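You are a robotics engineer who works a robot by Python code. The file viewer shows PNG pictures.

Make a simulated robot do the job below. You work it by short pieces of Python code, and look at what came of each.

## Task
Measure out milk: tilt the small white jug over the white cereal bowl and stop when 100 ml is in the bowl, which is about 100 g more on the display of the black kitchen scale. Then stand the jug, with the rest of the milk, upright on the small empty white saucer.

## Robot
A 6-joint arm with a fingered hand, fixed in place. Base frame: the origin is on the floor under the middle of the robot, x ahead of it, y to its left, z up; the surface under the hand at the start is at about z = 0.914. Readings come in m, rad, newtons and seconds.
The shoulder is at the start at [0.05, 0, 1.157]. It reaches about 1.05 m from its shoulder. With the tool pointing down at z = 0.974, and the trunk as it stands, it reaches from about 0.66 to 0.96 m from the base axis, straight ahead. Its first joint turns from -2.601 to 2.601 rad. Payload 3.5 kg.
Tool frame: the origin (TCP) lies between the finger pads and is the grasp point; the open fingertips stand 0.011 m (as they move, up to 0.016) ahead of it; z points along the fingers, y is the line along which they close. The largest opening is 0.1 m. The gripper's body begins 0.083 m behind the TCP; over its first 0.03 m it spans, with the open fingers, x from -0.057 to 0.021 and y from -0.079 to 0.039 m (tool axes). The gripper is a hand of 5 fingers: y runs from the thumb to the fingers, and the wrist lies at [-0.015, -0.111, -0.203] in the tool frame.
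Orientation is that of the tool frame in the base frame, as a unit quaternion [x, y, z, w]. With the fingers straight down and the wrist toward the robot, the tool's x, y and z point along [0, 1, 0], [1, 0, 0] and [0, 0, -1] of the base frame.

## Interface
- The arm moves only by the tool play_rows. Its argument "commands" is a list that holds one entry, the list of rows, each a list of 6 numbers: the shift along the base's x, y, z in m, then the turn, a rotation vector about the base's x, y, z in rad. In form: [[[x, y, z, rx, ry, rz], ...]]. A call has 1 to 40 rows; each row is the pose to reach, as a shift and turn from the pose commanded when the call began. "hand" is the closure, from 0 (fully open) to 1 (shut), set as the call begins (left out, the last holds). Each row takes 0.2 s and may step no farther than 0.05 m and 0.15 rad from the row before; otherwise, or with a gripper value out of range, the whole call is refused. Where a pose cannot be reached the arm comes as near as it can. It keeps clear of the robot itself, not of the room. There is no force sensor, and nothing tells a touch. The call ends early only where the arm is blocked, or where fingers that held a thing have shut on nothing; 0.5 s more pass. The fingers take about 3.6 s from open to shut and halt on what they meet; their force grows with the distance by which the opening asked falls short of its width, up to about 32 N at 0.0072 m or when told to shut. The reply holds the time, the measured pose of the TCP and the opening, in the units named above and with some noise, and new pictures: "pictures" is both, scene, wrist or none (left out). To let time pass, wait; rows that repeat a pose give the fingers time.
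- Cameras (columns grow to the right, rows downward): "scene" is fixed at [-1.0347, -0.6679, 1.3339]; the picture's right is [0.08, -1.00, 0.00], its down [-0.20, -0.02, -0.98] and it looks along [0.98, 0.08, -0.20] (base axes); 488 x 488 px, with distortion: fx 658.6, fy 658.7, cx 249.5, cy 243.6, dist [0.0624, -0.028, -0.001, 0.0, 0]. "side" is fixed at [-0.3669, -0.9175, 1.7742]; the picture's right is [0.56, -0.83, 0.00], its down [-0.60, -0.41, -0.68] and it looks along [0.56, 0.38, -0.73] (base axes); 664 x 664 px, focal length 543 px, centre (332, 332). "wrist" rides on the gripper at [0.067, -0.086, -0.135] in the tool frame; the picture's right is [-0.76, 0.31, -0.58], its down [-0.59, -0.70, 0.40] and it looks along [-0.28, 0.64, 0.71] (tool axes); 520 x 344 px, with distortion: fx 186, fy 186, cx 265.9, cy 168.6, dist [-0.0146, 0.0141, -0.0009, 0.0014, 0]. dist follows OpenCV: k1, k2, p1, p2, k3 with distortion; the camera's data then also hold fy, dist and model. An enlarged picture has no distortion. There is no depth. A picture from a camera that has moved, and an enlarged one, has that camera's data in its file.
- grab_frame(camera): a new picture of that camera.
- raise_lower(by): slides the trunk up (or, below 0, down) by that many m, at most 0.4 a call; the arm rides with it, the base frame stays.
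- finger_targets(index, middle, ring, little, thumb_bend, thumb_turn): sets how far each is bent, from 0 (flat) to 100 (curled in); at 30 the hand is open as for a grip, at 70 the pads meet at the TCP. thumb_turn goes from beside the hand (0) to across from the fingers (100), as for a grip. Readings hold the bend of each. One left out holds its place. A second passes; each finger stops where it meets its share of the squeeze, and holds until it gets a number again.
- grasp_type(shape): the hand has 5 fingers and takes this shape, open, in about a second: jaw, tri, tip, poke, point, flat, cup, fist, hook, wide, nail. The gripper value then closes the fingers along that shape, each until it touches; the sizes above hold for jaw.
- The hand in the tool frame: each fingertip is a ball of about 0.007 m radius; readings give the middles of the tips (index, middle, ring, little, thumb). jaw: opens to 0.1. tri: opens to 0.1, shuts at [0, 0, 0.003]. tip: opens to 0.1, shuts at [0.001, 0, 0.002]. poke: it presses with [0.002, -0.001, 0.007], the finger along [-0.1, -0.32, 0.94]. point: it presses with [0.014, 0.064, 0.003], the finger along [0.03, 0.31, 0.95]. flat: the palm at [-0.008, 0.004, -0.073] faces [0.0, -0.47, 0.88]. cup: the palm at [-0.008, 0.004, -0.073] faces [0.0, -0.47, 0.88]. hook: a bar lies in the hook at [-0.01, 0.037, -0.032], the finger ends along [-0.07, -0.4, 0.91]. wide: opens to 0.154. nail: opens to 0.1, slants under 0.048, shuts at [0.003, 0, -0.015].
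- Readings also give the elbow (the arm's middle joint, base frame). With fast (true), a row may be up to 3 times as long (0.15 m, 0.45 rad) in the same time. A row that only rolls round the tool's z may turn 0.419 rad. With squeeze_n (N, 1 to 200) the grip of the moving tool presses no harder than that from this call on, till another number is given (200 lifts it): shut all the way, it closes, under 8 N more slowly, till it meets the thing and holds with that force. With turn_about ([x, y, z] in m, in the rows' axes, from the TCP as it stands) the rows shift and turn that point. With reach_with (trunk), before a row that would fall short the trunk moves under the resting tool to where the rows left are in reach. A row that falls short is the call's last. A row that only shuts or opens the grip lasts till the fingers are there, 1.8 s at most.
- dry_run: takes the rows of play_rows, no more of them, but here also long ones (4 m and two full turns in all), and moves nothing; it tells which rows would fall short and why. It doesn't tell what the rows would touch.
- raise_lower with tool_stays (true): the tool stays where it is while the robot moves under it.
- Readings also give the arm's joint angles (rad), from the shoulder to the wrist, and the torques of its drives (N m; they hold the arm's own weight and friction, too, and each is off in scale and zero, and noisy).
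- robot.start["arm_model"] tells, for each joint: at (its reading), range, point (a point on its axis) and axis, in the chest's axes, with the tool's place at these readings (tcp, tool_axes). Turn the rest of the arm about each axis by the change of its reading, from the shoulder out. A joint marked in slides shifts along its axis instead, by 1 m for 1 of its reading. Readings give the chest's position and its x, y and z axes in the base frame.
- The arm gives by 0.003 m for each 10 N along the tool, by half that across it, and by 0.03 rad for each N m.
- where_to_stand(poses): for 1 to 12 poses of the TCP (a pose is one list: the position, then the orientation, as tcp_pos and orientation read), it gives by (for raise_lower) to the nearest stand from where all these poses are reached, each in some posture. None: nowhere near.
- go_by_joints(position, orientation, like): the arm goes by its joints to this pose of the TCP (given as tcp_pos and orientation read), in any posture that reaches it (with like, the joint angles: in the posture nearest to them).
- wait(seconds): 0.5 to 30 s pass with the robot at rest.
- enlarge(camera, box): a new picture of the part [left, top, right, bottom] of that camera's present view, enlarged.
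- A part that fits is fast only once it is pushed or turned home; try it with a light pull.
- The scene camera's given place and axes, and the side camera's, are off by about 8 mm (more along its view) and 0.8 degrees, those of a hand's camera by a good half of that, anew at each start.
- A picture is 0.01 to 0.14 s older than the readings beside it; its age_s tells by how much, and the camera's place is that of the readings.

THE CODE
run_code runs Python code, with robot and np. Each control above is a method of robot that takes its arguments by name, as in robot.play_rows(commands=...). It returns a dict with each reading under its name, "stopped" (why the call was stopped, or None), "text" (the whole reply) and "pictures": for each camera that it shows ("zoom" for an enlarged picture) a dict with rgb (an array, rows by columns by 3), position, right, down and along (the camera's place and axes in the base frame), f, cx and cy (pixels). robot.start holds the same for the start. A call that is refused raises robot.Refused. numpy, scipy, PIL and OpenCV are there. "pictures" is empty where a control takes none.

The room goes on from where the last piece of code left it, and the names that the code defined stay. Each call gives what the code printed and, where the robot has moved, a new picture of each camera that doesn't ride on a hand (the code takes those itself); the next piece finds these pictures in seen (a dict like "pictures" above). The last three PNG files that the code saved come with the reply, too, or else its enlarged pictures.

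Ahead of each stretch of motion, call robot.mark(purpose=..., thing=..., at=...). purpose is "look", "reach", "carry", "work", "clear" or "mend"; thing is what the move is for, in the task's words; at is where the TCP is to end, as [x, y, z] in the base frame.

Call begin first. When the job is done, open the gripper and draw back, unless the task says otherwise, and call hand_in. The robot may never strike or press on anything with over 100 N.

Request:
begin()

```text
The code runs in /workdir/runs/start0.
t: 0.0
tcp_pos: [0.7412, -0.1141, 1.2395]
orientation: [0.707, 0.707, 0.0, 0.0]
opening: 0.0999
shape: jaw
bend: [30.0, 30.0, 30.0, 30.0, 30.0, 98.0]
fingertips: [[0.0061, 0.0548, 0.0006], [-0.0106, 0.0571, 0.0047], [-0.0285, 0.0574, 0.0], [-0.0424, 0.0532, -0.0206], [-0.0001, -0.0578, 0.0031]]
joint angles: [0.22, 2.019, 0.0, 0.18, 0.134, -1.386, -0.201]
joint torques: [1.27, 17.33, 0.6, 11.29, 0.08, 0.72, 0.13]
elbow: [0.5405, -0.1079, 1.3998]
trunk travel left (down, up): [-0.652, 0.058]
chest position: [-0.0004, 0.0001, 1.1558]
chest axes: [[1.0, 0.0, 0.0005], [0.0, 1.0, -0.0004], [-0.0005, 0.0004, 1.0]]
at 0 s; pictures: scene, side
```

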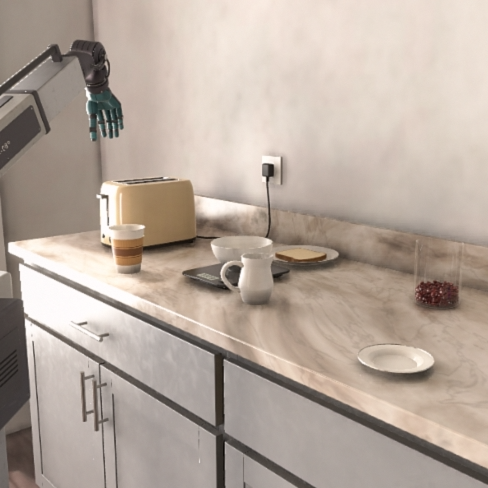

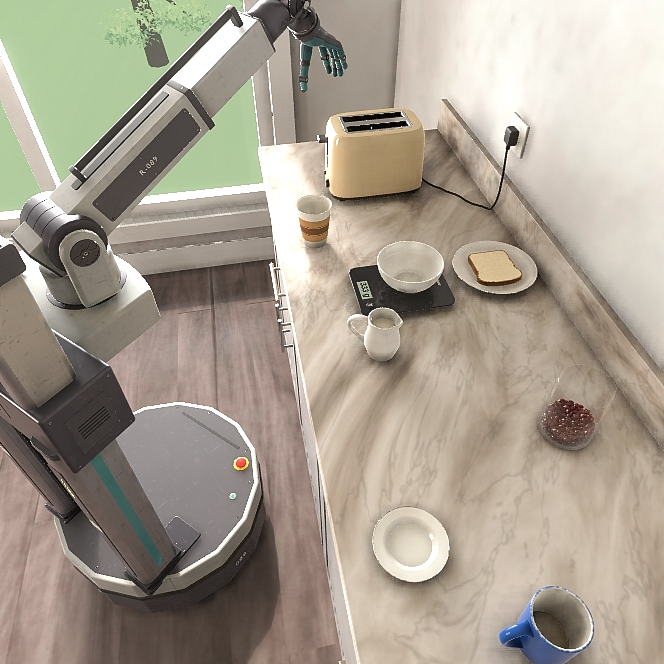

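```python
import json
from PIL import Image
print({k:v for k,v in robot.start.items() if k not in ('pictures','text')})
for k,p in robot.start['pictures'].items():
    print(k,{a:b for a,b in p.items() if a!='rgb'})
def sv(p,n):
    Image.fromarray(np.asarray(p['rgb']).astype(np.uint8)).save(n)
z1=robot.enlarge(camera='side',box=[335,230,475,370])['pictures']['zoom']; sv(z1,'z1.png')
print({a:b for a,b in z1.items() if a!='rgb'}, z1['rgb'].shape)
z2=robot.enlarge(camera='scene',box=[175,210,295,330])['pictures']['zoom']; sv(z2,'z2.png')
w=robot.grab_frame(camera='wrist')['pictures']['wrist']; sv(w,'w.png')
print({a:b for a,b in w.items() if a!='rgb'})
```

```text
{'stopped': None, 't': 0.0, 'tcp_pos': [0.7412, -0.1141, 1.2395], 'orientation': [0.707, 0.707, 0.0, 0.0], 'opening': 0.0999, 'shape': 'jaw', 'bend': [30.0, 30.0, 30.0, 30.0, 30.0, 98.0], 'fingertips': [[0.0061, 0.0548, 0.0006], [-0.0106, 0.0571, 0.0047], [-0.0285, 0.0574, 0.0], [-0.0424, 0.0532, -0.0206], [-0.0001, -0.0578, 0.0031]], 'joint angles': [0.22, 2.019, 0.0, 0.18, 0.134, -1.386, -0.201], 'joint torques': [1.27, 17.33, 0.6, 11.29, 0.08, 0.72, 0.13], 'elbow': [0.5405, -0.1079, 1.3998], 'trunk travel left (down, up)': [-0.652, 0.058], 'chest position': [-0.0004, 0.0001, 1.1558], 'chest axes': [[1.0, 0.0, 0.0005], [0.0, 1.0, -0.0004], [-0.0005, 0.0004, 1.0]], 'arm_model': {'at': [0.21939, 2.01847, 0.0, 0.18012, 0.13352, -1.38597, -0.20089], 'range': [[-2.56563, 2.56563], [0.66323, 2.40855], [0.0, 0.0], [0.0, 0.33161], [-2.86234, 2.86234], [-2.00713, 2.00713], [-3.00197, 3.00197]], 'point': [[0.0506, -0.0004, -0.1297], [0.0506, -0.0004, 0.0003], [0.3675, -0.0711, 0.1559], [0.5435, -0.1104, 0.2424], [0.5435, -0.1104, 0.2424], [0.6315, -0.13, 0.2857], [0.6706, -0.13, 0.2337]], 'axis': [[-0.0005, 0.0004, -1.0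], [-0.2176, -0.976, -0.0002], [0.0, 0.0, 0.0], [0.8801, -0.1963, 0.4323], [0.8801, -0.1963, 0.4323], [-0.1595, -0.9798, -0.1203], [0.6013, 0.0003, -0.799]], 'slides': [False, False, False, True, False, False, False], 'tcp': [0.7426, -0.1149, 0.0827], 'tool_axes': [[0.0, 1.0, 0.0003], [1.0, 0.0, -0.0006], [-0.0006, 0.0003, -1.0]]}}
scene {'position': array([-1.0347, -0.6679,  1.3339]), 'right': array([ 0.0803, -0.9968,  0.    ]), 'down': array([-0.203 , -0.0163, -0.9791]), 'along': array([ 0.9759,  0.0786, -0.2036]), 'f': 658.6, 'cx': 249.5, 'cy': 243.6, 'fy': 658.7, 'dist': array([ 0.0624, -0.028 , -0.001 ,  0.    ,  0.    ]), 'model': 'radial', 'age_s': 0.128}
wrist {'position': array([ 0.6564, -0.0461,  1.3748]), 'right': array([ 0.3064, -0.7567,  0.5775]), 'down': array([-0.7038, -0.5886, -0.3978]), 'along': array([ 0.6409, -0.2846, -0.7129]), 'f': 186.0, 'cx': 265.9, 'cy': 168.6, 'fy': 186.0, 'dist': array([-0.0146,  0.0141, -0.0009,  0.0014,  0.    ]), 'model': 'radial', 'age_s': 0.018}
side {'position': array([-0.3669, -0.9175,  1.7742]), 'right': array([ 0.5625, -0.8268,  0.    ]), 'down': array([-0.6036, -0.4107, -0.6834]), 'along': array([ 0.565 ,  0.3844, -0.73  ]), 'f': 543.4, 'cx': 332.0, 'cy': 332.0, 'age_s': 0.082}
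{'position': array([-0.3669, -0.9175,  1.7742]), 'right': array([ 0.5625, -0.8268,  0.    ]), 'down': array([-0.6036, -0.4107, -0.6834]), 'along': array([ 0.565 ,  0.3844, -0.73  ]), 'f': 2577.2, 'cx': -14.2, 'cy': 483.8, 'age_s': 0.082} (664, 664, 3)
{'position': array([ 0.6564, -0.0461,  1.3748]), 'right': array([ 0.3064, -0.7567,  0.5775]), 'down': array([-0.7038, -0.5886, -0.3978]), 'along': array([ 0.6409, -0.2846, -0.7129]), 'f': 186.0, 'cx': 265.9, 'cy': 168.6, 'fy': 186.0, 'dist': array([-0.0146,  0.0141, -0.0009,  0.0014,  0.    ]), 'model': 'radial', 'age_s': 0.018}
at 0 s; pictures: z1.png, z2.png, w.png
```

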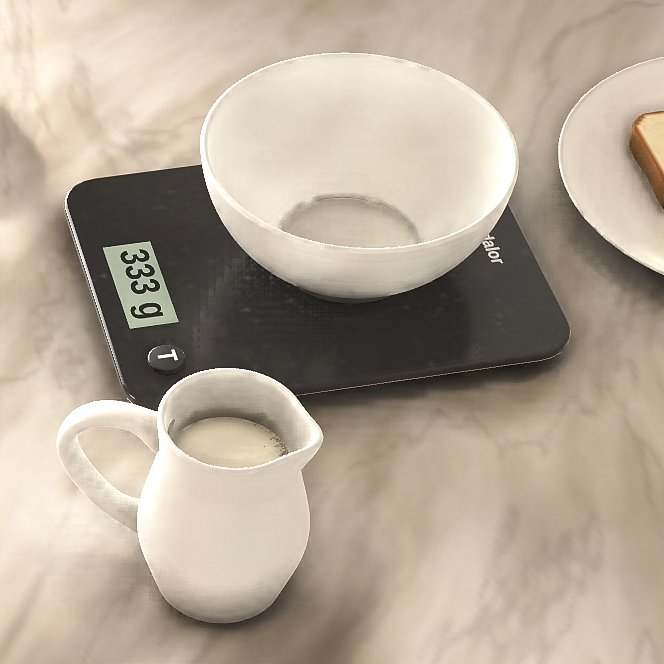

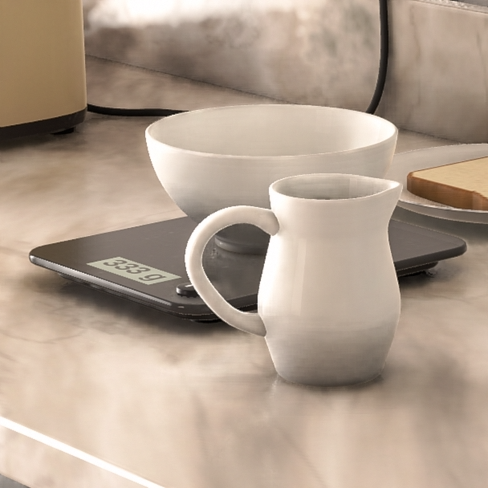

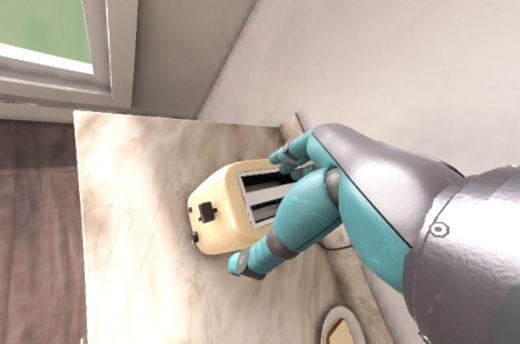

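```python
import cv2
from scipy.spatial.transform import Rotation as Rot
np.set_printoptions(precision=4,suppress=True,linewidth=150)
def ray(p,u,v):
    fx=p['f']; fy=p.get('fy',fx)
    if 'dist' in p and p['dist'] is not None:
        K=np.array([[fx,0,p['cx']],[0,fy,p['cy']],[0,0,1]])
        x,y=cv2.undistortPoints(np.array([[[u,v]]],float),K,np.array(p['dist'],float))[0,0]
    else:
        x=(u-p['cx'])/fx; y=(v-p['cy'])/fy
    d=x*np.array(p['right'])+y*np.array(p['down'])+np.array(p['along'])
    return np.array(p['position']),d/np.linalg.norm(d)
def proj(p,X):
    X=np.atleast_2d(X)-np.array(p['position'])
    c=np.stack([X@p['right'],X@p['down'],X@p['along']],1)
    fx=p['f']; fy=p.get('fy',fx)
    K=np.array([[fx,0,p['cx']],[0,fy,p['cy']],[0,0,1]])
    d=np.array(p['dist'],float) if 'dist' in p else np.zeros(5)
    return cv2.projectPoints(c,np.zeros(3),np.zeros(3),K,d)[0][:,0]
def onz(p,u,v,z):
    o,d=ray(p,u,v); return o+d*(z-o[2])/d[2]
def tri(*obs):
    A=np.zeros((3,3));b=np.zeros(3);rs=[]
    for p,u,v in obs:
        o,d=ray(p,u,v);M=np.eye(3)-np.outer(d,d);A+=M;b+=M@o;rs.append((o,M))
    X=np.linalg.solve(A,b)
    return X,[np.linalg.norm(M@(X-o)) for o,M in rs]
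print('spout',tri((z1,322,438),(z2,402,186)))
print('jug rim c',tri((z1,232,419),(z2,330,187)))
print('bowl rim c',tri((z1,359,151),(z2,271,131)))
print('T btn',tri((z1,166,356),(z2,187,288)))
print('display',tri((z1,141,285),(z2,133,270)))
print('handle out',tri((z1,57,443),(z2,186,256)))
a=robot.enlarge(camera='side',box=[340,295,415,370])['pictures']['zoom']; sv(a,'a.png')
b=robot.enlarge(camera='scene',box=[210,235,290,315])['pictures']['zoom']; sv(b,'b.png')
c=robot.enlarge(camera='side',box=[360,494,460,594])['pictures']['zoom']; sv(c,'c.png')
```

```text
spout (array([ 0.3124, -0.6156,  1.0255]), [np.float64(0.005412500364448818), np.float64(0.0054125003644489985)])
jug rim c (array([ 0.3005, -0.5798,  1.0266]), [np.float64(0.006031558730744881), np.float64(0.0060315587307451035)])
bowl rim c (array([ 0.4947, -0.5328,  1.0144]), [np.float64(0.007639313488273127), np.float64(0.007639313488273244)])
T btn (array([ 0.391 , -0.4959,  0.9462]), [np.float64(0.007998702083290161), np.float64(0.007998702083290083)])
display (array([ 0.4253, -0.4608,  0.9467]), [np.float64(0.008061856658862956), np.float64(0.00806185665886285)])
handle out (array([ 0.2762, -0.5096,  0.994 ]), [np.float64(0.0076642009163174225), np.float64(0.007664200916317502)])
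at 0 s; pictures: a.png, b.png, c.png
```

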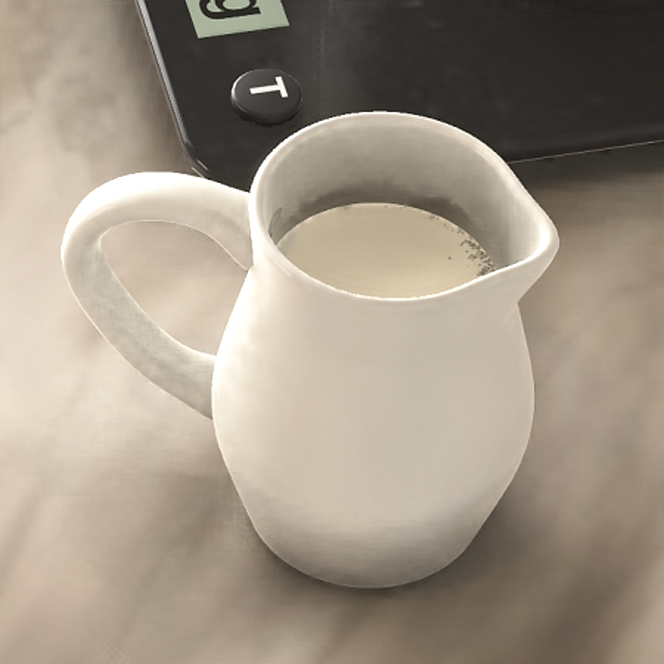

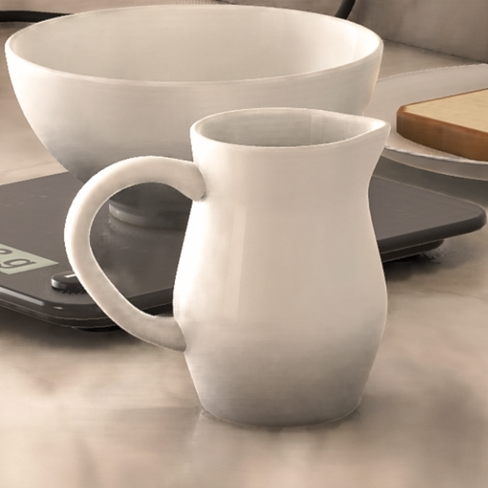

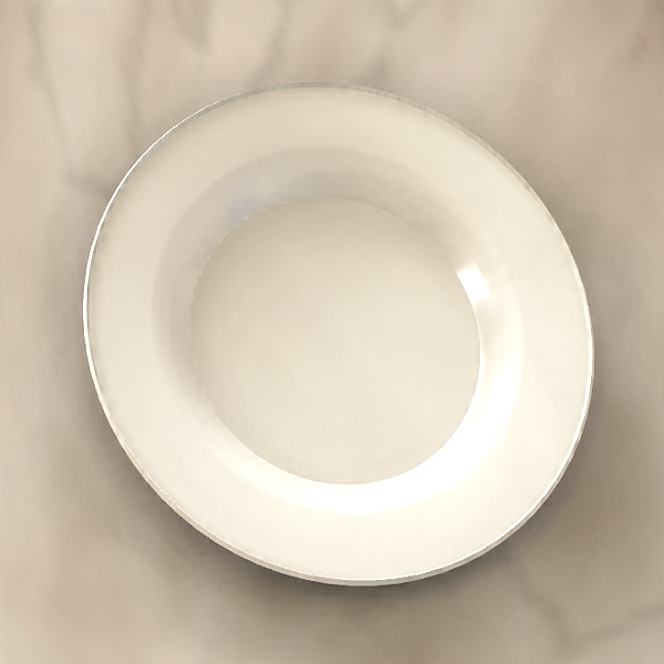

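```python
S0=robot.start['pictures']
R0=Rot.from_quat(robot.start['orientation']); P0=np.array(robot.start['tcp_pos'])
tips0=P0+R0.apply(robot.start['fingertips'])
print(proj(S0['side'],tips0),proj(S0['scene'],tips0))
def mark(p,pts,n,col=(255,0,0),r=3):
    im=np.ascontiguousarray(np.asarray(p['rgb']).astype(np.uint8)).copy()
    for u,v in proj(p,pts):
        if abs(u)<5000 and abs(v)<5000: cv2.circle(im,(int(round(u)),int(round(v))),r,col,1)
    Image.fromarray(im).save(n)
h1=robot.enlarge(camera='side',box=[265,0,365,100])['pictures']['zoom']; mark(h1,tips0,'h1.png')
h2=robot.enlarge(camera='scene',box=[62,68,144,150])['pictures']['zoom']; mark(h2,tips0,'h2.png')
d=robot.enlarge(camera='scene',box=[350,315,440,405])['pictures']['zoom']; sv(d,'d.png')
```

```text
[[325.9368  64.6687]
 [331.9752  67.5626]
 [338.0148  67.1683]
 [341.8654  60.2222]
 [301.2063  81.7276]] [[102.4465 140.6085]
 [108.641  142.1034]
 [114.8976 140.4467]
 [119.0588 133.0482]
 [ 92.0227 143.7362]]
at 0 s; pictures: h1.png, h2.png, d.png
```

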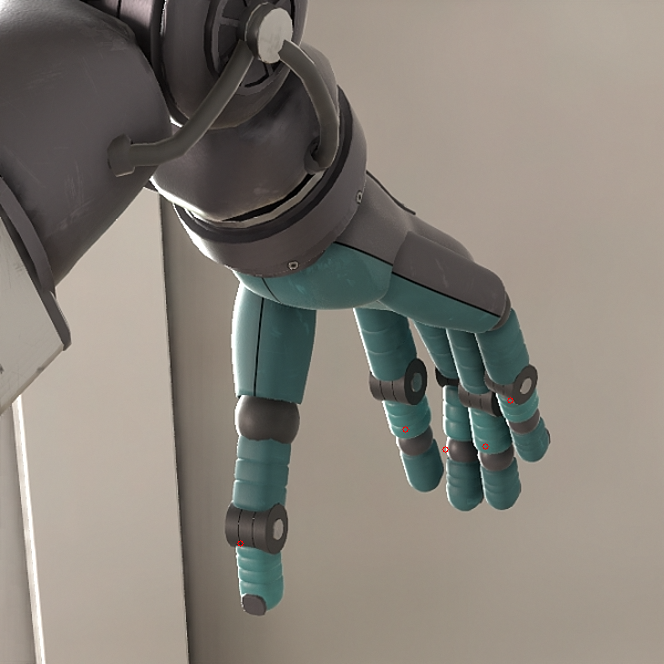

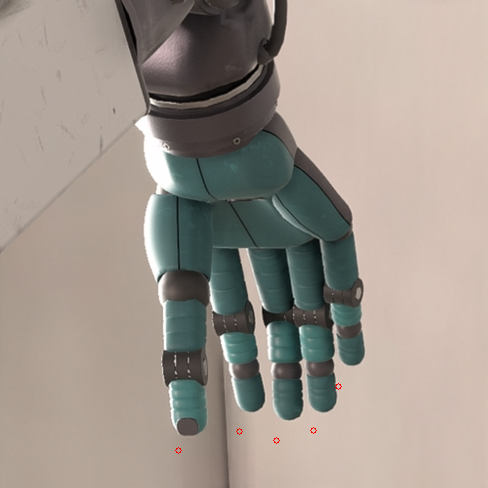

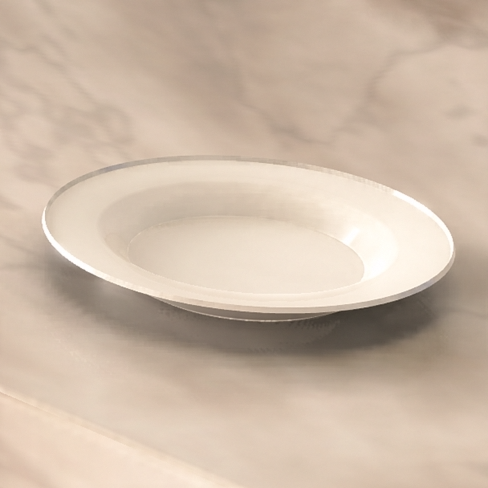

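```python
def zoom(cam,box): return robot.enlarge(camera=cam,box=[int(x) for x in box])['pictures']['zoom']
def pair(ps,n):
    H=max(p['rgb'].shape[0] for p in ps)
    Image.fromarray(np.hstack([np.pad(np.asarray(p['rgb']).astype(np.uint8),((0,H-p['rgb'].shape[0]),(0,0),(0,0))) for p in ps])).save(n)
e1=zoom('side',[245,95,435,285]); e2=zoom('scene',[0,130,200,330]); pair([e1,e2],'e.png')
f1=zoom('side',[460,90,560,190]); f2=zoom('scene',[230,135,312,217]); pair([f1,f2],'f.png')
w2=zoom('wrist',[170,110,330,290]); mark(w2,tips0,'w2.png'); print(w2['rgb'].shape)
```

```text
(347, 520, 3)
at 0 s; pictures: e.png, f.png, w2.png
```

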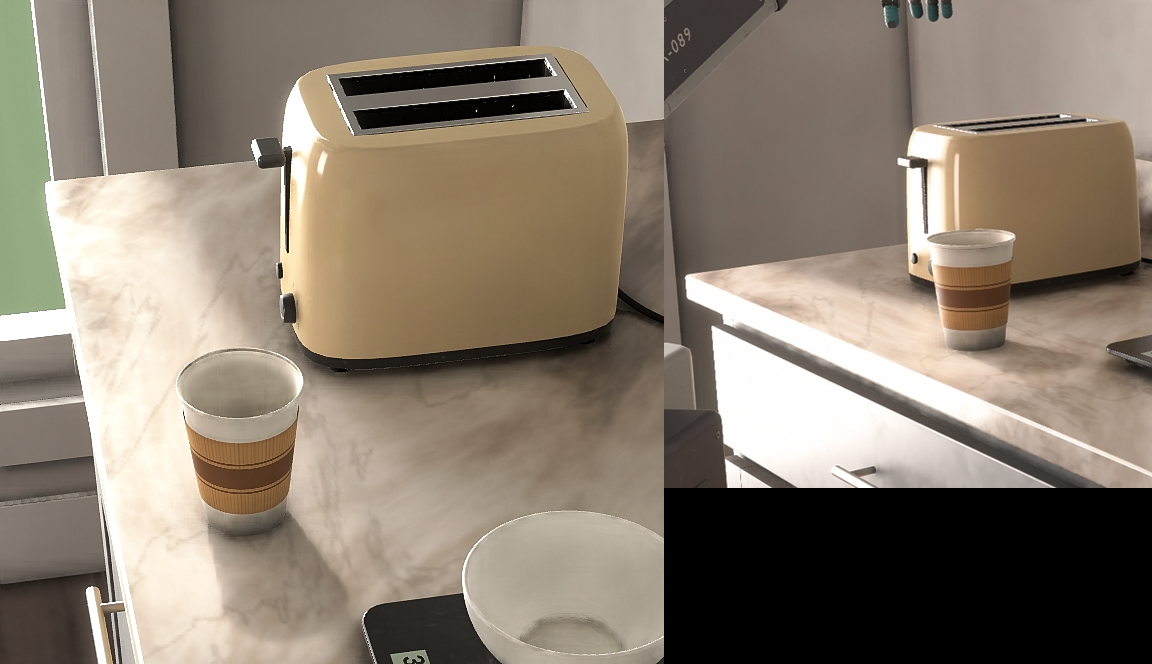

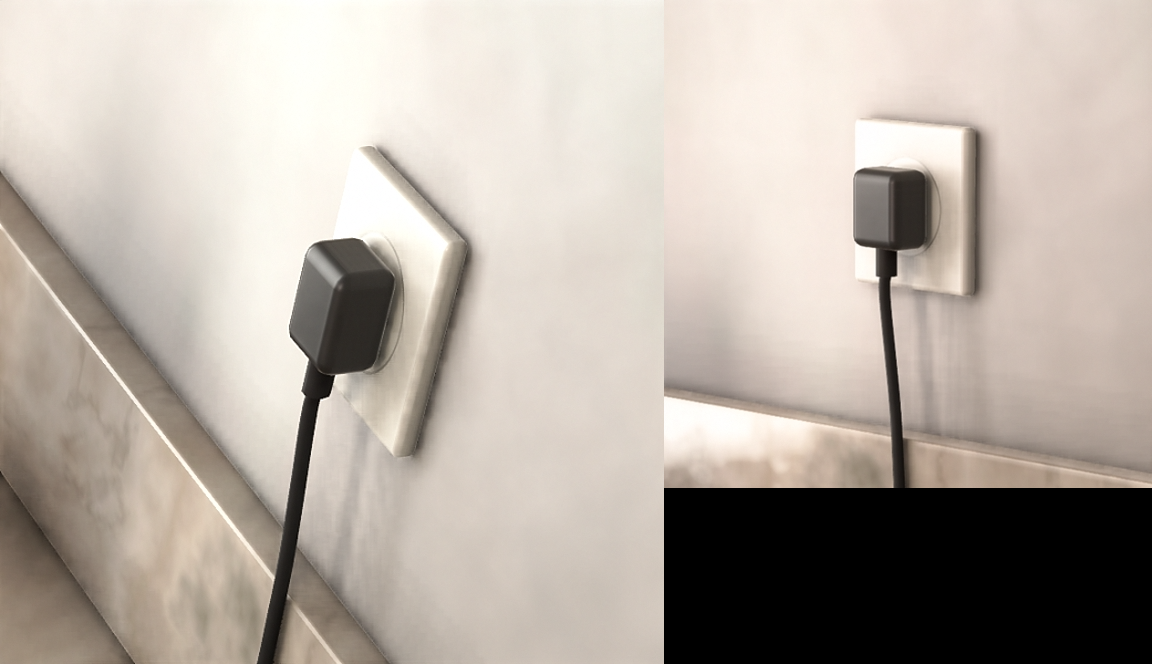

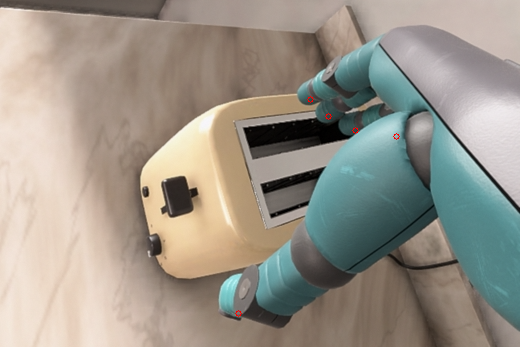

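```python
from scipy.optimize import least_squares
def camname(p):
    if np.allclose(p['position'],S0['side']['position'],atol=1e-3): return 0
    if np.allclose(p['position'],S0['scene']['position'],atol=1e-3): return 1
    return 2
def corr(p,C=None):
    C=CAL if C is None else C
    c=C[camname(p)]
    M=np.stack([p['right'],p['down'],p['along']],1)
    M2=M@Rot.from_rotvec(c[:3]).as_matrix()
    q=dict(p); q['position']=np.array(p['position'])+M@c[3:]; q['right'],q['down'],q['along']=M2.T
    return q
known=[]  # (pic,u,v,X,sigma_m)
for X,uv in zip(tips0,[(425,474),(464,493),(502,493),(532,444),(260,592)]): known.append((h1,*uv,X,0.0025))
for X,uv in zip(tips0,[(250,397),(288,405),(322,397),(351,351),(188,419)]): known.append((h2,*uv,X,0.0025))
for i,uv in [(0,(308,94)),(1,(326,113))]: known.append((w2,*uv,tips0[i],0.001))
pts=[ ([(a,556,238),(b,390,125)],None),
 ([(z1,166,356),(z2,187,288)],None),
 ([(z1,103,247),(z2,86,263.5)],None),([(z1,150,241),(z2,119,256.5)],None),([(z1,179,321),(z2,181,277)],None),([(z1,130,328),(z2,148,285)],None),
 ([(e1,47,182),(e2,686-664,276),(w,74,111)],0.914),
 ([(e1,355,136),(e2,975-664,133),(w2,267,229)],None),([(e1,326,75),(e2,933-664,125),(w2,235,121)],None),
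 ([(e1,588,111),(e2,1101-664,121)],None),
 ([(e1,240,381),(e2,971-664,238)],None),
 ([(f1,315,395),(f2,885-664,276)],None),([(f1,458,243),(f2,969-664,128)],None),([(f1,402,456),(f2,968-664,294)],None),([(f1,364,147),(f2,861-664,119)],None),
]
circ={
 'bowl':([(z1,[(200,146),(214,103),(260,68),(345,52),(430,67),(490,106),(519,162),(500,207),(450,238),(372,250),(290,235),(225,195)]),(b,[(5,47),(40,22),(110,7),(200,3),(300,11),(360,25),(383,44),(350,66),(280,78),(190,83),(90,77),(30,64)])],None,[0.495,-0.533,1.0,0.07]),
 'jrim':([(a,[(250,200),(265,160),(310,124),(375,111),(440,123),(490,154),(265,245),(310,286),(385,306)]),(b,[(190,129),(215,114),(275,107),(215,144),(280,151)])],None,[0.30,-0.58,1.01,0.031]),
 'jbase':([(a,[(270,544),(310,577),(365,588),(420,578),(462,550)]),(b,[(201,405),(230,423),(280,428),(330,422),(360,406)])],0.9145,[0.30,-0.58,0.914,0.027]),
 'sau':([(c,[(83,315),(104,213),(180,121),(310,82),(450,121),(552,215),(595,360),(565,473),(480,556),(370,585),(240,553),(125,448)]),(d,[(41,218),(80,180),(150,160),(220,155),(320,167),(410,198),(455,252),(420,291),(350,309),(270,313),(170,302),(80,267)])],None,[-0.04,-0.76,0.93,0.07]),
 'sauin':([(c,[(190,330),(215,247),(265,208),(325,197),(410,222),(465,285),(481,350),(455,430),(400,474),(345,484),(270,463),(210,403)]),(d,[(127,250),(160,224),(230,214),(310,227),(364,266),(330,290)])],None,[-0.04,-0.76,0.92,0.04]),
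}
def solve():
    X0=[tri(*o)[0] for o,_ in pts]
    x0=np.concatenate([np.zeros(18),np.ravel(X0)]+[np.array(v[2],float) for v in circ.values()])
    def res(x):
        C=x[:18].reshape(3,6); r=[]
        for i,s in enumerate([1,1,0.55]):
            r+=list(C[i]/(s*np.array([0.009,0.009,0.009,0.005,0.005,0.009])))
        cache={}
        def cp(p):
            if id(p) not in cache: cache[id(p)]=corr(p,C)
            return cache[id(p)]
        def rr(p,u,v,X,s):
            o,dd=ray(cp(p),u,v); e=X-o; return list((e-dd*(e@dd))/s)
        for p,u,v,X,s in known: r+=rr(p,u,v,X,s)
        k=18
        for o,z in pts:
            X=x[k:k+3];k+=3
            for p,u,v in o: r+=rr(p,u,v,X,max(0.0007,1.5*np.linalg.norm(X-p['position'])/p['f']))
            if z: r.append((X[2]-z)/0.0015)
        for n,(obs,z,_) in circ.items():
            X=x[k:k+4];k+=4
            for p,uvs in obs:
                for u,v in uvs:
                    o,dd=ray(cp(p),u,v); Y=o+dd*(X[2]-o[2])/dd[2]; e=Y[:2]-X[:2]; n_=e/np.linalg.norm(e)
                    g=np.sqrt(1+((dd[:2]@n_)/dd[2])**2)
                    r.append((np.linalg.norm(e)-X[3])/g/0.001)
            if z: r.append((X[2]-z)/0.0007)
        return np.array(r)
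    s=least_squares(res,x0,x_scale=0.01)
    k=18+3*len(pts)
    cov=np.linalg.inv(s.jac.T@s.jac); sd=np.sqrt(np.diag(cov))
    out={n:s.x[k+4*i:k+4*i+4] for i,n in enumerate(circ)}
    print('cost',2*s.cost,len(s.fun)); print(s.x[:18].reshape(3,6))
    for i,n in enumerate(out): print(n,out[n],sd[k+4*i:k+4*i+4])
    return s.x[:18].reshape(3,6),s.x[18:k].reshape(-1,3),out
CAL,PX,CI=solve(); print(PX)
```

```text
cost 2494.6310793683865 245
[[ 0.0241  0.003   0.0014 -0.0139  0.0054  0.0372]
 [-0.0129 -0.0122  0.0025  0.0046 -0.0165  0.0655]
 [-0.0012  0.      0.0033  0.0009  0.002  -0.0019]]
bowl [ 0.543  -0.5009  0.9857  0.076 ] [0.0028 0.0018 0.0014 0.0005]
jrim [ 0.3116 -0.5611  1.0269  0.0295] [0.0033 0.0021 0.0016 0.0005]
jbase [ 0.3296 -0.5548  0.9147  0.0282] [0.0038 0.0024 0.0007 0.0015]
sau [-0.007  -0.7997  0.9491  0.0569] [0.004  0.0028 0.0023 0.0004]
sauin [-0.0069 -0.7997  0.9413  0.0326] [0.004  0.0028 0.0023 0.0003]
[[ 0.3244 -0.5958  1.0258]
 [ 0.4063 -0.4775  0.9466]
 [ 0.455  -0.4134  0.9461]
 [ 0.4716 -0.4294  0.946 ]
 [ 0.4302 -0.4704  0.9462]
 [ 0.4132 -0.4545  0.9463]
 [ 0.8723  0.2197  0.9157]
 [ 0.772  -0.1769  1.1071]
 [ 0.8422 -0.1061  1.1086]
 [ 0.9127 -0.2934  1.103 ]
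 [ 0.5495 -0.2299  1.0344]
 [ 0.943  -0.5428  1.0974]
 [ 0.9301 -0.5834  1.1712]
 [ 0.9288 -0.5838  1.0908]
 [ 0.9888 -0.5268  1.1705]]
at 0 s; pictures: none, as the robot has not moved
```

```python
for (o,z),X in zip(pts,PX):
    print(X,[ (np.round(proj(corr(p),X)[0]-[u,v],1)) for p,u,v in o], tri(*o))
for p,u,v,X,s in known: print(proj(corr(p),X)[0]-[u,v])
print(tri((c,339,334),(d,248,234)))
for p in (a,b,c,d,z1,z2,e1,e2,f1,f2,h1,h2,w2): print(p['f'],p['cx'],p['cy'],p['along'],p['rgb'].shape, p.get('fy'),p.get('dist'))
```

```text
[ 0.3244 -0.5958  1.0258] [array([1.2, 1. ]), array([-0.8, -0.6])] (array([ 0.3128, -0.6155,  1.026 ]), [np.float64(0.005091725772995555), np.float64(0.005091725772995396)])
[ 0.4063 -0.4775  0.9466] [array([-1.6, -1.6]), array([2.3, 1.2])] (array([ 0.391 , -0.4959,  0.9462]), [np.float64(0.007998702083290161), np.float64(0.007998702083290083)])
[ 0.455  -0.4134  0.9461] [array([-0.5, -0.5]), array([0.7, 0.3])] (array([ 0.4379, -0.4315,  0.9466]), [np.float64(0.007800431781400642), np.float64(0.007800431781400579)])
[ 0.4716 -0.4294  0.946 ] [array([-0.6, -0.7]), array([0.9, 0.4])] (array([ 0.454 , -0.4483,  0.9471]), [np.float64(0.007811992728023743), np.float64(0.007811992728023949)])
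[ 0.4302 -0.4704  0.9462] [array([-0.9, -0.9]), array([1.3, 0.6])] (array([ 0.4141, -0.4892,  0.9464]), [np.float64(0.007547727221478992), np.float64(0.00754772722147913)])
[ 0.4132 -0.4545  0.9463] [array([-0.5, -0.6]), array([0.7, 0.3])] (array([ 0.3976, -0.4726,  0.9458]), [np.float64(0.007380586234962272), np.float64(0.007380586234962111)])
[0.8723 0.2197 0.9157] [array([0.3, 1. ]), array([-0.6,  1.7]), array([ 1.6, -2.8])] (array([0.8607, 0.2107, 0.9147]), [np.float64(0.018968865609140156), np.float64(0.013114577057736988), np.float64(0.006905635069123862)])
[ 0.772  -0.1769  1.1071] [array([ 0.1, -1.2]), array([0.3, 0.9]), array([-0.3,  0.4])] (array([ 0.7744, -0.1829,  1.1041]), [np.float64(0.015635432315438208), np.float64(0.015191725001748022), np.float64(0.006010988946590824)])
[ 0.8422 -0.1061  1.1086] [array([ 1.5, -0.3]), array([-1.4, -0.7]), array([-0.8,  0.5])] (array([ 0.8438, -0.1116,  1.106 ]), [np.float64(0.016233811177043252), np.float64(0.01413836640864076), np.float64(0.006762462391726428)])
[ 0.9127 -0.2934  1.103 ] [array([-1.5, -1.8]), array([2.6, 1.7])] (array([ 0.8659, -0.3218,  1.1174]), [np.float64(0.012751172965541933), np.float64(0.01275117296554183)])
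[ 0.5495 -0.2299  1.0344] [array([0.3, 0.3]), array([-0.6, -0.5])] (array([ 0.5293, -0.2468,  1.0375]), [np.float64(0.008825596624426077), np.float64(0.00882559662442602)])
[ 0.943  -0.5428  1.0974] [array([-2.1, -2.3]), array([2.4, 1.1])] (array([ 0.8904, -0.572 ,  1.1152]), [np.float64(0.008169297072100245), np.float64(0.008169297072100557)])
[ 0.9301 -0.5834  1.1712] [array([-0.9, -1.1]), array([1.1, 0.3])] (array([ 0.8761, -0.6121,  1.1895]), [np.float64(0.0070587843805198875), np.float64(0.0070587843805198286)])
[ 0.9288 -0.5838  1.0908] [array([-1.5, -1.7]), array([1.8, 0.7])] (array([ 0.8774, -0.6126,  1.1087]), [np.float64(0.007218264005850197), np.float64(0.007218264005850184)])
[ 0.9888 -0.5268  1.1705] [array([-0.4, -0.7]), array([0.6, 0.1])] (array([ 0.9294, -0.557 ,  1.1892]), [np.float64(0.007752008158767395), np.float64(0.007752008158767507)])
[ 3.4777 -0.9104]
[ 5.3005 -0.716 ]
[ 8.3389 -3.828 ]
[ 4.9246 -2.2707]
[ 3.2744 -8.1812]
[-5.4851 -0.4292]
[-5.5048  0.4374]
[-1.2187 -2.0939]
[-4.948  -1.8778]
[-10.1139  -1.6146]
[0.6939 1.2033]
[ 0.1739 -0.8319]
(array([-0.0206, -0.8257,  0.9376]), [np.float64(0.004988151442432749), np.float64(0.00498815144243281)])
4810.9 -70.8 327.6 [ 0.565   0.3844 -0.73  ] (664, 664, 3) None None
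4015.6 240.9 52.6 [ 0.9759  0.0786 -0.2036] (488, 488, 3) None None
3608.1 -185.9 -1075.7 [ 0.565   0.3844 -0.73  ] (664, 664, 3) None None
3585.7 -544.1 -387.2 [ 0.9759  0.0786 -0.2036] (488, 488, 3) None None
2577.2 -14.2 483.8 [ 0.565   0.3844 -0.73  ] (664, 664, 3) None None
2678.9 302.8 136.7 [ 0.9759  0.0786 -0.2036] (488, 488, 3) None None
1899.0 304.0 828.3 [ 0.565   0.3844 -0.73  ] (664, 664, 3) None None
1610.8 606.9 276.9 [ 0.9759  0.0786 -0.2036] (488, 488, 3) None None
3608.1 -849.9 1606.9 [ 0.565   0.3844 -0.73  ] (664, 664, 3) None None
3919.2 116.0 645.3 [ 0.9759  0.0786 -0.2036] (488, 488, 3) None None
3608.1 444.9 2204.5 [ 0.565   0.3844 -0.73  ] (664, 664, 3) None None
3942.8 1115.6 1044.1 [ 0.9759  0.0786 -0.2036] (488, 488, 3) None None
356.2 291.0 112.5 [ 0.6409 -0.2846 -0.7129] (347, 520, 3) None None
at 0 s; pictures: none, as the robot has not moved
```

```python
def circle(X,n=90):
    t=np.linspace(0,2*np.pi,n); return np.stack([X[0]+X[3]*np.cos(t),X[1]+X[3]*np.sin(t),X[2]+0*t],1)
def over(p,pts,col=(255,0,0),r=1,extra=()):
    im=np.ascontiguousarray(np.asarray(p['rgb']).astype(np.uint8)).copy()
    for u,v in proj(corr(p),pts):
        if abs(u)<5000 and abs(v)<5000: cv2.circle(im,(int(round(u)),int(round(v))),r,col,1)
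    for u,v in extra: cv2.circle(im,(int(u),int(v)),3,(0,0,255),1)
    return {'rgb':im}
allc=np.vstack([circle(v) for v in CI.values()])
def ex(p): return [uv for n,(obs,_,_) in circ.items() for q,uvs in obs if q is p for uv in uvs]
pair([over(p,allc,extra=ex(p)) for p in (a,b)],'o1.png'); pair([over(p,allc,extra=ex(p)) for p in (c,d)],'o2.png'); pair([over(p,allc,extra=ex(p)) for p in (z1,z2)],'o3.png')
```

```text
at 0 s; pictures: o1.png, o2.png, o3.png
```

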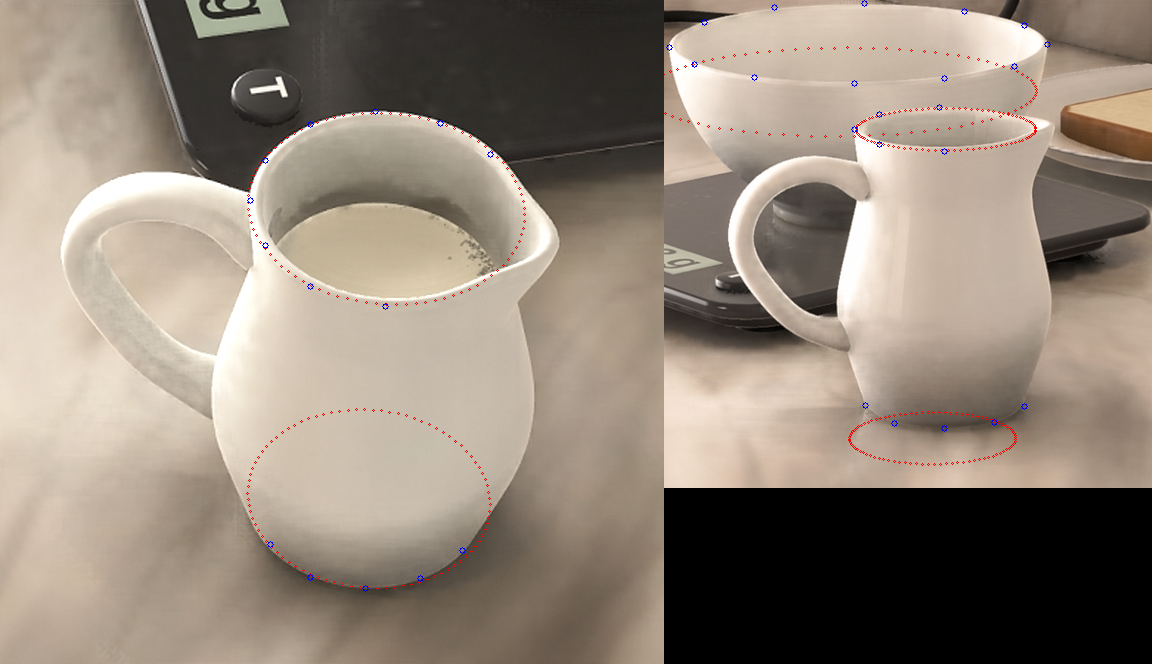

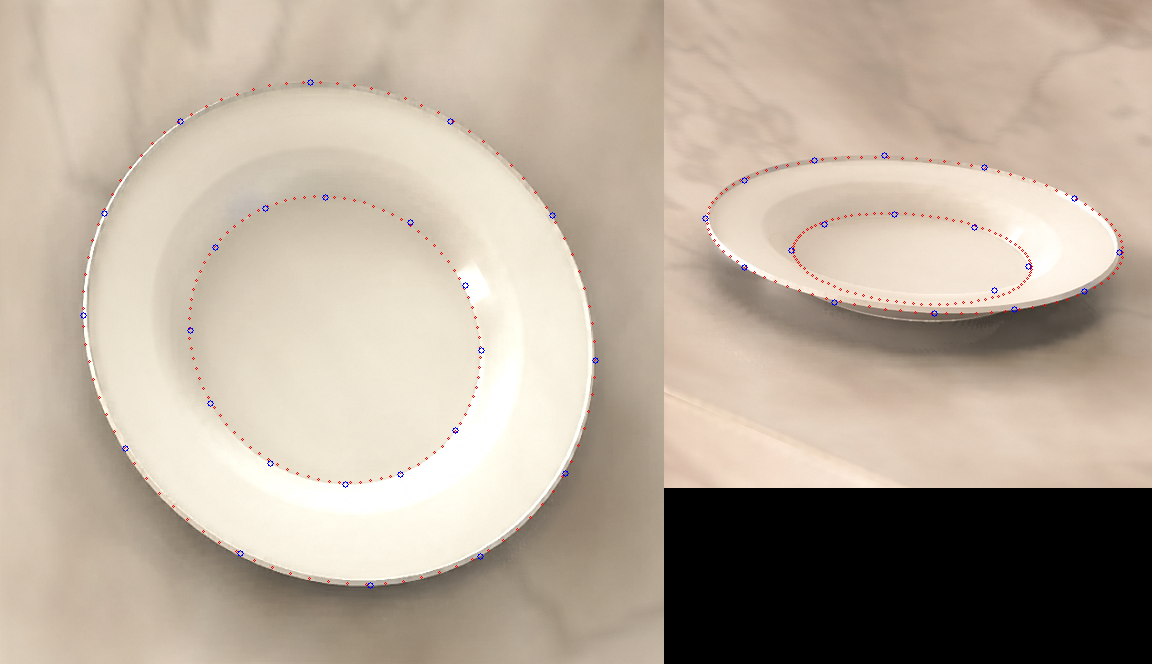

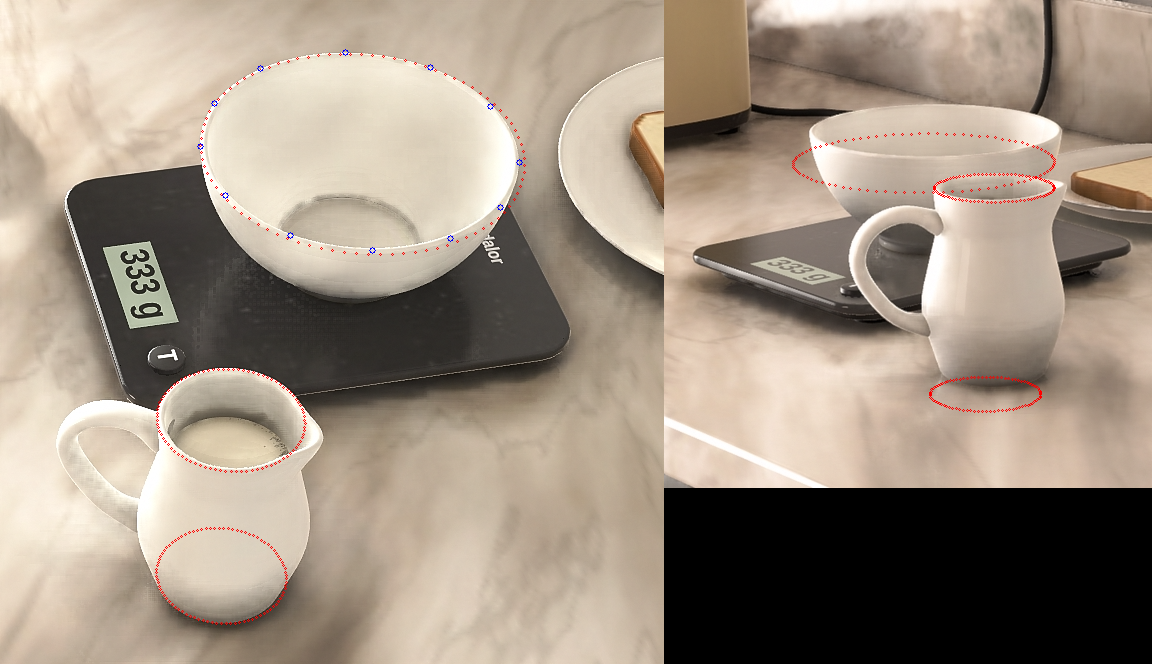

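```python
circ_all=circ; pts_base=list(pts)
cen={'bowl':([(z1,359,151),(b,194,43)],None),'jrim':([(a,388,208),(b,281,129)],None),'jbase':([(a,369,499),(b,280,405)],0.9145),'sau':([(c,339,334),(d,248,234)],None),'sauin':([(c,336,341),(d,246,257)],None)}
circ={}; pts=pts_base+list(cen.values())
CAL,PX,_=solve(); print(PX[-5:])
```

```text
cost 27.56900141622105 185
[[ 0.0123 -0.0057  0.0012  0.0001  0.0018  0.0033]
 [-0.0067 -0.0019 -0.0034 -0.0019  0.0001  0.0057]
 [-0.0013 -0.0016  0.0001  0.0011  0.002  -0.003 ]]
[[ 0.5183 -0.5196  1.0022]
 [ 0.3173 -0.5684  1.0155]
 [ 0.3211 -0.5683  0.9149]
 [-0.0117 -0.8184  0.9294]
 [-0.0105 -0.818   0.9217]]
at 0 s; pictures: none, as the robot has not moved
```

```python
circ={n:(circ_all[n][0],circ_all[n][1],list(X)+[r]) for n,X,r in zip(circ_all,PX[-5:],[0.073,0.031,0.027,0.06,0.034])}
def solve(C0=None):
    C0=CAL if C0 is None else C0
    X0=[tri(*[(corr(p,C0),u,v) for p,u,v in o])[0] for o,_ in pts]
    x0=np.concatenate([C0.ravel(),np.ravel(X0)]+[np.array(v[2],float) for v in circ.values()])
    def res(x):
        C=x[:18].reshape(3,6); r=[]
        for i,s in enumerate([1,1,0.55]):
            r+=list(C[i]/(s*np.array([0.009,0.009,0.009,0.005,0.005,0.009])))
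        cache={}
        def cp(p):
            if id(p) not in cache: cache[id(p)]=corr(p,C)
            return cache[id(p)]
        def rr(p,u,v,X,s):
            o,dd=ray(cp(p),u,v); e=X-o; return list((e-dd*(e@dd))/s)
        for p,u,v,X,s in known: r+=rr(p,u,v,X,s)
        k=18
        for o,z in pts:
            X=x[k:k+3];k+=3
            for p,u,v in o: r+=rr(p,u,v,X,max(0.0007,1.5*np.linalg.norm(X-p['position'])/p['f']))
            if z: r.append((X[2]-z)/0.0015)
        cc={}
        for n,(obs,z,_) in circ.items():
            X=x[k:k+4];k+=4; cc[n]=X
            for p,uvs in obs:
                for u,v in uvs:
                    o,dd=ray(cp(p),u,v); Y=o+dd*(X[2]-o[2])/dd[2]; e=Y[:2]-X[:2]; n_=e/np.linalg.norm(e)
                    g=np.sqrt(1+((dd[:2]@n_)/dd[2])**2)
                    r.append((np.linalg.norm(e)-X[3])/g/0.001)
            if z: r.append((X[2]-z)/0.0007)
        if 'jbase' in cc: r+=list((cc['jbase'][:2]-cc['jrim'][:2])/0.0005)
        return np.array(r)
    s=least_squares(res,x0,x_scale=0.01)
    k=18+3*len(pts)
    cov=np.linalg.inv(s.jac.T@s.jac); sd=np.sqrt(np.diag(cov))
    out={n:s.x[k+4*i:k+4*i+4] for i,n in enumerate(circ)}
    print('cost',2*s.cost,len(s.fun)); print(s.x[:18].reshape(3,6))
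    for i,n in enumerate(out): print(n,out[n],sd[k+4*i:k+4*i+4])
    return s.x[:18].reshape(3,6),s.x[18:k].reshape(-1,3),out
pts=list(pts_base)
CAL,PX,CI=solve(); print(PX[:6])
J=np.array([*CI['jrim'][:2],0.914])
print('spout',PX[0]-J)
for nm,o in dict(hout=[(a,63,260),(b,65,235)],hatt=[(a,250,228),(b,199,181)],htop=[(a,165,192),(b,148,168)]).items():
    X,e=tri(*[(corr(p),u,v) for p,u,v in o]); print(nm,X-J,np.degrees(np.arctan2(*(X-J)[1::-1])),e)
print(np.degrees(np.arctan2(*(PX[0]-J)[1::-1])))
def onplane(p,u,v,X0,n):
    o,dd=ray(corr(p),u,v); return o+dd*((X0-o)@n)/(dd@n)
n=J-b['position']; n[2]=0; n/=np.linalg.norm(n)
for uv in [(190,129),(193,160),(194,203),(185,240),(177,280),(173,305),(186,360),(200,402),(361,403),(375,360),(385,325),(387,295),(381,260),(372,220),(368,195)]:
    X=onplane(b,*uv,J,n)-J; print(uv,round(np.hypot(*X[:2]),4),round(X[2],4))
```

```text
cost 43.24977812217052 247
[[ 0.0122 -0.0063  0.0039 -0.0009  0.0025  0.0008]
 [-0.0082 -0.0031  0.0016 -0.001  -0.0004  0.0062]
 [-0.0011 -0.002   0.0007  0.0011  0.002  -0.0036]]
bowl [ 0.5204 -0.5178  1.0005  0.0746] [0.0027 0.0017 0.001  0.0004]
jrim [ 0.3172 -0.5668  1.0138  0.0307] [0.003  0.002  0.001  0.0005]
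jbase [ 0.3174 -0.567   0.9147  0.0273] [0.003  0.002  0.0007 0.0006]
sau [-0.0118 -0.8163  0.9282  0.06  ] [0.0039 0.0028 0.0015 0.0003]
sauin [-0.0119 -0.8163  0.9201  0.0343] [0.0039 0.0028 0.0016 0.0003]
[[ 0.3294 -0.6038  1.0134]
 [ 0.4107 -0.4812  0.932 ]
 [ 0.4596 -0.4152  0.9324]
 [ 0.4763 -0.4321  0.9325]
 [ 0.4347 -0.4742  0.9321]
 [ 0.4175 -0.4574  0.9319]]
spout [ 0.0122 -0.0369  0.0994]
hout [-0.0264  0.0701  0.0668] 110.65534696134351 [np.float64(0.0014965857886855847), np.float64(0.0014965857886856501)]
hatt [-0.0096  0.0282  0.0838] 108.81476792831698 [np.float64(0.0014110421420153302), np.float64(0.0014110421420154599)]
htop [-0.0167  0.0459  0.0904] 109.9699952915952 [np.float64(0.002409230293415918), np.float64(0.002409230293415995)]
-71.6883175123422
(190, 129) 0.0307 0.0998
(193, 160) 0.0298 0.0888
(194, 203) 0.0295 0.0734
(185, 240) 0.0327 0.0602
(177, 280) 0.0355 0.0458
(173, 305) 0.037 0.0367
(186, 360) 0.0326 0.0168
(200, 402) 0.0277 0.0015
(361, 403) 0.0287 0.0011
(375, 360) 0.0335 0.0168
(385, 325) 0.037 0.0295
(387, 295) 0.0376 0.0404
(381, 260) 0.0354 0.053
(372, 220) 0.0322 0.0673
(368, 195) 0.0308 0.0763
at 0 s; pictures: none, as the robot has not moved
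```

```python
AM=robot.start['arm_model']; q_at=np.array(AM['at']); rng=np.array(AM['range'])
CH=np.array(robot.start['chest position'])
def fk(q,chest=CH,wr=False):
    T=np.eye(4); Ts=[]
    for i in range(7):
        ax=np.array(AM['axis'][i],float); M=np.eye(4)
        if np.linalg.norm(ax)>0:
            ax/=np.linalg.norm(ax); dq=q[i]-q_at[i]
            if AM['slides'][i]: M[:3,3]=ax*dq
            else:
                Rm=Rot.from_rotvec(ax*dq).as_matrix(); pt=np.array(AM['point'][i]); M[:3,:3]=Rm; M[:3,3]=pt-Rm@pt
        T=T@M; Ts.append(T)
    p=T[:3,:3]@np.array(AM['tcp'])+T[:3,3]+chest; Rm=T[:3,:3]@np.array(AM['tool_axes']).T
    if wr: return Ts[4][:3,:3]@np.array(AM['point'][5])+Ts[4][:3,3]+chest
    return p,Rot.from_matrix(Rm)
idx=[0,1,3,4,5,6]
def ik(p,Rr,q0,chest=CH):
    def f(x):
        q=np.zeros(7);q[idx]=x; pp,RR=fk(q,chest); return np.r_[pp-p,0.3*(RR*Rr.inv()).as_rotvec()]
    s=least_squares(f,np.array(q0)[idx]); q=np.zeros(7); q[idx]=s.x
    return q,np.linalg.norm(s.fun)
def Rg(yaw,pitch):
    y,p=np.radians([yaw,pitch]); fw=np.array([np.cos(y),np.sin(y),0]); up=np.array([0,0,1.])
    z=fw*np.cos(p)-up*np.sin(p); x=fw*np.sin(p)+up*np.cos(p); return Rot.from_matrix(np.stack([x,np.cross(z,x),z],1))
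def hd(y): return np.array([np.cos(np.radians(y)),np.sin(np.radians(y)),0])
UP=np.array([0,0,1.])
from scipy.spatial.transform import Slerp
def track(p0,r0,q0,p1,r1,n=10,chest=CH):
    sl=Slerp([0,1],Rot.concatenate([r0,r1])); q=q0
    for t in np.linspace(0,1,n+1)[1:]: q,e=ik(p0+(p1-p0)*t,sl(t),q,chest)
    return q
B=np.array([*CI['bowl'][:2],CI['bowl'][2]]); SA=np.array([*CI['sauin'][:2],0.920])
for ph in (30,40,50,60,75):
    G=J+UP*0.055; q=track(P0,R0,q_at,G,Rg(-70.5,ph)); print(ph,'grasp',q,fk(q,wr=True))
    for yaw in (-70,-45,-20,0,20):
        out=[]
        for tilt in (30,80):
            t=np.radians(tilt); lip=B+UP*0.03-hd(yaw)*0.01
            ax=UP*np.cos(t)+hd(yaw)*np.sin(t); fw=hd(yaw)*np.cos(t)-UP*np.sin(t)
            p=lip-fw*0.039-ax*0.045+UP*(0.04 if tilt==30 else 0)
            out.append(track(G,Rg(-70.5,ph),q,p,Rg(yaw,ph+tilt))[idx].round(2))
        print('   ',yaw,*out)
    print('    saucer',track(G,Rg(-70.5,ph),q,SA+UP*0.055,Rg(-70.5,ph)))
for nm,u1,u2 in [('thumbIP',(257,528),(184,367)),('thumbMCP',(268,418),(184,287)),('idxPIP',(398,385),(234,321)),('idxDIP',(416,443),(245,369)),('ringPIP',(481,400),(314,317)),('litMCP',(492,315),(338,231)),('thumb base',(278,285),(180,195))]:
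    X,e=tri((corr(h1),*u1),(corr(h2),*u2)); print(nm,R0.inv().apply(X-P0),e[0])
```

```text
30 grasp [ 0.8543  1.3658  0.      0.0032 -1.2125 -1.0531  2.8156] [ 0.3609 -0.357   1.0574]
    -70 [ 0.54  1.68  0.12 -0.81 -1.71  2.32] [ 0.69  1.71  0.27 -0.52 -2.26  1.76]
    -45 [ 0.64  1.69  0.05 -0.74 -1.35  1.94] [ 0.67  1.72  0.22 -0.69 -2.03  1.35]
    -20 [ 0.8   1.7   0.01 -0.44 -1.01  1.4 ] [ 0.69  1.73  0.18 -0.73 -1.75  0.99]
    0 [ 0.95  1.7   0.02 -0.03 -0.89  0.81] [ 0.72  1.73  0.15 -0.69 -1.5   0.7 ]
    20 [ 1.07  1.69  0.07  0.38 -0.96  0.24] [ 0.77  1.74  0.12 -0.56 -1.27  0.37]
    saucer [ 1.6013  1.4196  0.      0.1335 -0.8646 -0.4197  2.1991]
40 grasp [ 0.8679  1.4332  0.      0.0147 -1.0387 -1.1307  2.5698] [ 0.367  -0.3741  1.0879]
    -70 [ 0.57  1.7   0.15 -0.73 -1.81  2.2 ] [ 0.71  1.69  0.3  -0.49 -2.37  1.67]
    -45 [ 0.64  1.72  0.08 -0.69 -1.49  1.8 ] [ 0.68  1.69  0.26 -0.72 -2.14  1.24]
    -20 [ 0.78  1.73  0.04 -0.49 -1.18  1.32] [ 0.67  1.7   0.21 -0.81 -1.85  0.9 ]
    0 [ 0.9   1.73  0.04 -0.19 -1.03  0.82] [ 0.68  1.71  0.17 -0.8  -1.59  0.64]
    20 [ 1.01  1.72  0.07  0.17 -1.01  0.29] [ 0.72  1.72  0.14 -0.72 -1.33  0.36]
    saucer [ 1.5907  1.4718  0.      0.1465 -0.6759 -0.5884  1.9155]
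50 grasp [ 0.8839  1.4908  0.      0.0334 -0.9001 -1.2378  2.3591] [ 0.3747 -0.3959  1.1148]
    -70 [ 0.61  1.71  0.18 -0.65 -1.92  2.08] [ 0.73  1.66  0.32 -0.49 -2.48  1.56]
    -45 [ 0.65  1.73  0.11 -0.66 -1.64  1.69] [ 0.68  1.66  0.28 -0.78 -2.25  1.11]
    -20 [ 0.75  1.74  0.07 -0.54 -1.34  1.24] [ 0.66  1.67  0.23 -0.9  -1.95  0.79]
    0 [ 0.85  1.74  0.07 -0.32 -1.15  0.82] [ 0.66  1.68  0.19 -0.92 -1.67  0.57]
    20 [ 0.95  1.74  0.08 -0.03 -1.07  0.33] [ 0.68  1.68  0.15 -0.87 -1.39  0.33]
    saucer [ 1.5781  1.5165  0.      0.1661 -0.598  -0.7667  1.7399]
60 grasp [ 0.9013  1.5363  0.      0.0579 -0.7953 -1.3616  2.1815] [ 0.3839 -0.4218  1.1372]
    -70 [ 0.64  1.71  0.21 -0.59 -2.03  1.97] [ 0.75  1.63  0.34 -0.5  -2.58  1.44]
    -45 [ 0.66  1.73  0.15 -0.66 -1.77  1.58] [ 0.69  1.63  0.31 -0.85 -2.34  0.97]
    -20 [ 0.73  1.74  0.11 -0.6  -1.48  1.17] [ 0.64  1.64  0.26 -1.   -2.03  0.68]
    0 [ 0.81  1.74  0.09 -0.45 -1.27  0.79] [ 0.63  1.64  0.21 -1.04 -1.74  0.49]
    20 [ 0.89  1.74  0.09 -0.22 -1.13  0.36] [ 0.64  1.64  0.16 -1.01 -1.44  0.3 ]
    saucer [ 1.5642  1.552   0.      0.1912 -0.5713 -0.9426  1.6113]
75 grasp [ 0.9276  1.58    0.      0.1027 -0.6893 -1.5595  1.9627] [ 0.3997 -0.4665  1.1611]
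    -70 [ 0.68  1.7   0.25 -0.53 -2.2   1.82] [ 0.76  1.58  0.37 -0.58 -2.73  1.22]
    -45 [ 0.67  1.71  0.2  -0.67 -1.96  1.42] [ 0.69  1.58  0.34 -1.01 -2.46  0.73]
    -20 [ 0.7   1.72  0.16 -0.69 -1.68  1.04] [ 0.63  1.58  0.29 -1.17 -2.13  0.49]
    0 [ 0.74  1.73  0.13 -0.63 -1.44  0.73] [ 0.61  1.58  0.23 -1.22 -1.83  0.36]
    20 [ 0.81  1.73  0.11 -0.48 -1.23  0.37] [ 0.6   1.58  0.18 -1.23 -1.5   0.24]
    saucer [ 1.5425  1.5866  0.      0.2361 -0.5796 -1.1922  1.4567]
thumbIP [-0.0001 -0.0584 -0.0187] 0.0001278069752747429
thumbMCP [ 0.0013 -0.0476 -0.0527] 0.00037237007970025227
idxPIP [ 0.0077  0.0418 -0.0355] 0.00023241206885751437
idxDIP [ 0.0059  0.05   -0.0131] 6.745569988549163e-05
ringPIP [-0.0301  0.041  -0.0376] 0.0005729034424179919
litMCP [-0.0495  0.0188 -0.0765] 0.0003838704067251004
thumb base [ 0.0051 -0.0341 -0.0919] 0.0006707292539021924
at 0 s; pictures: none, as the robot has not moved
```

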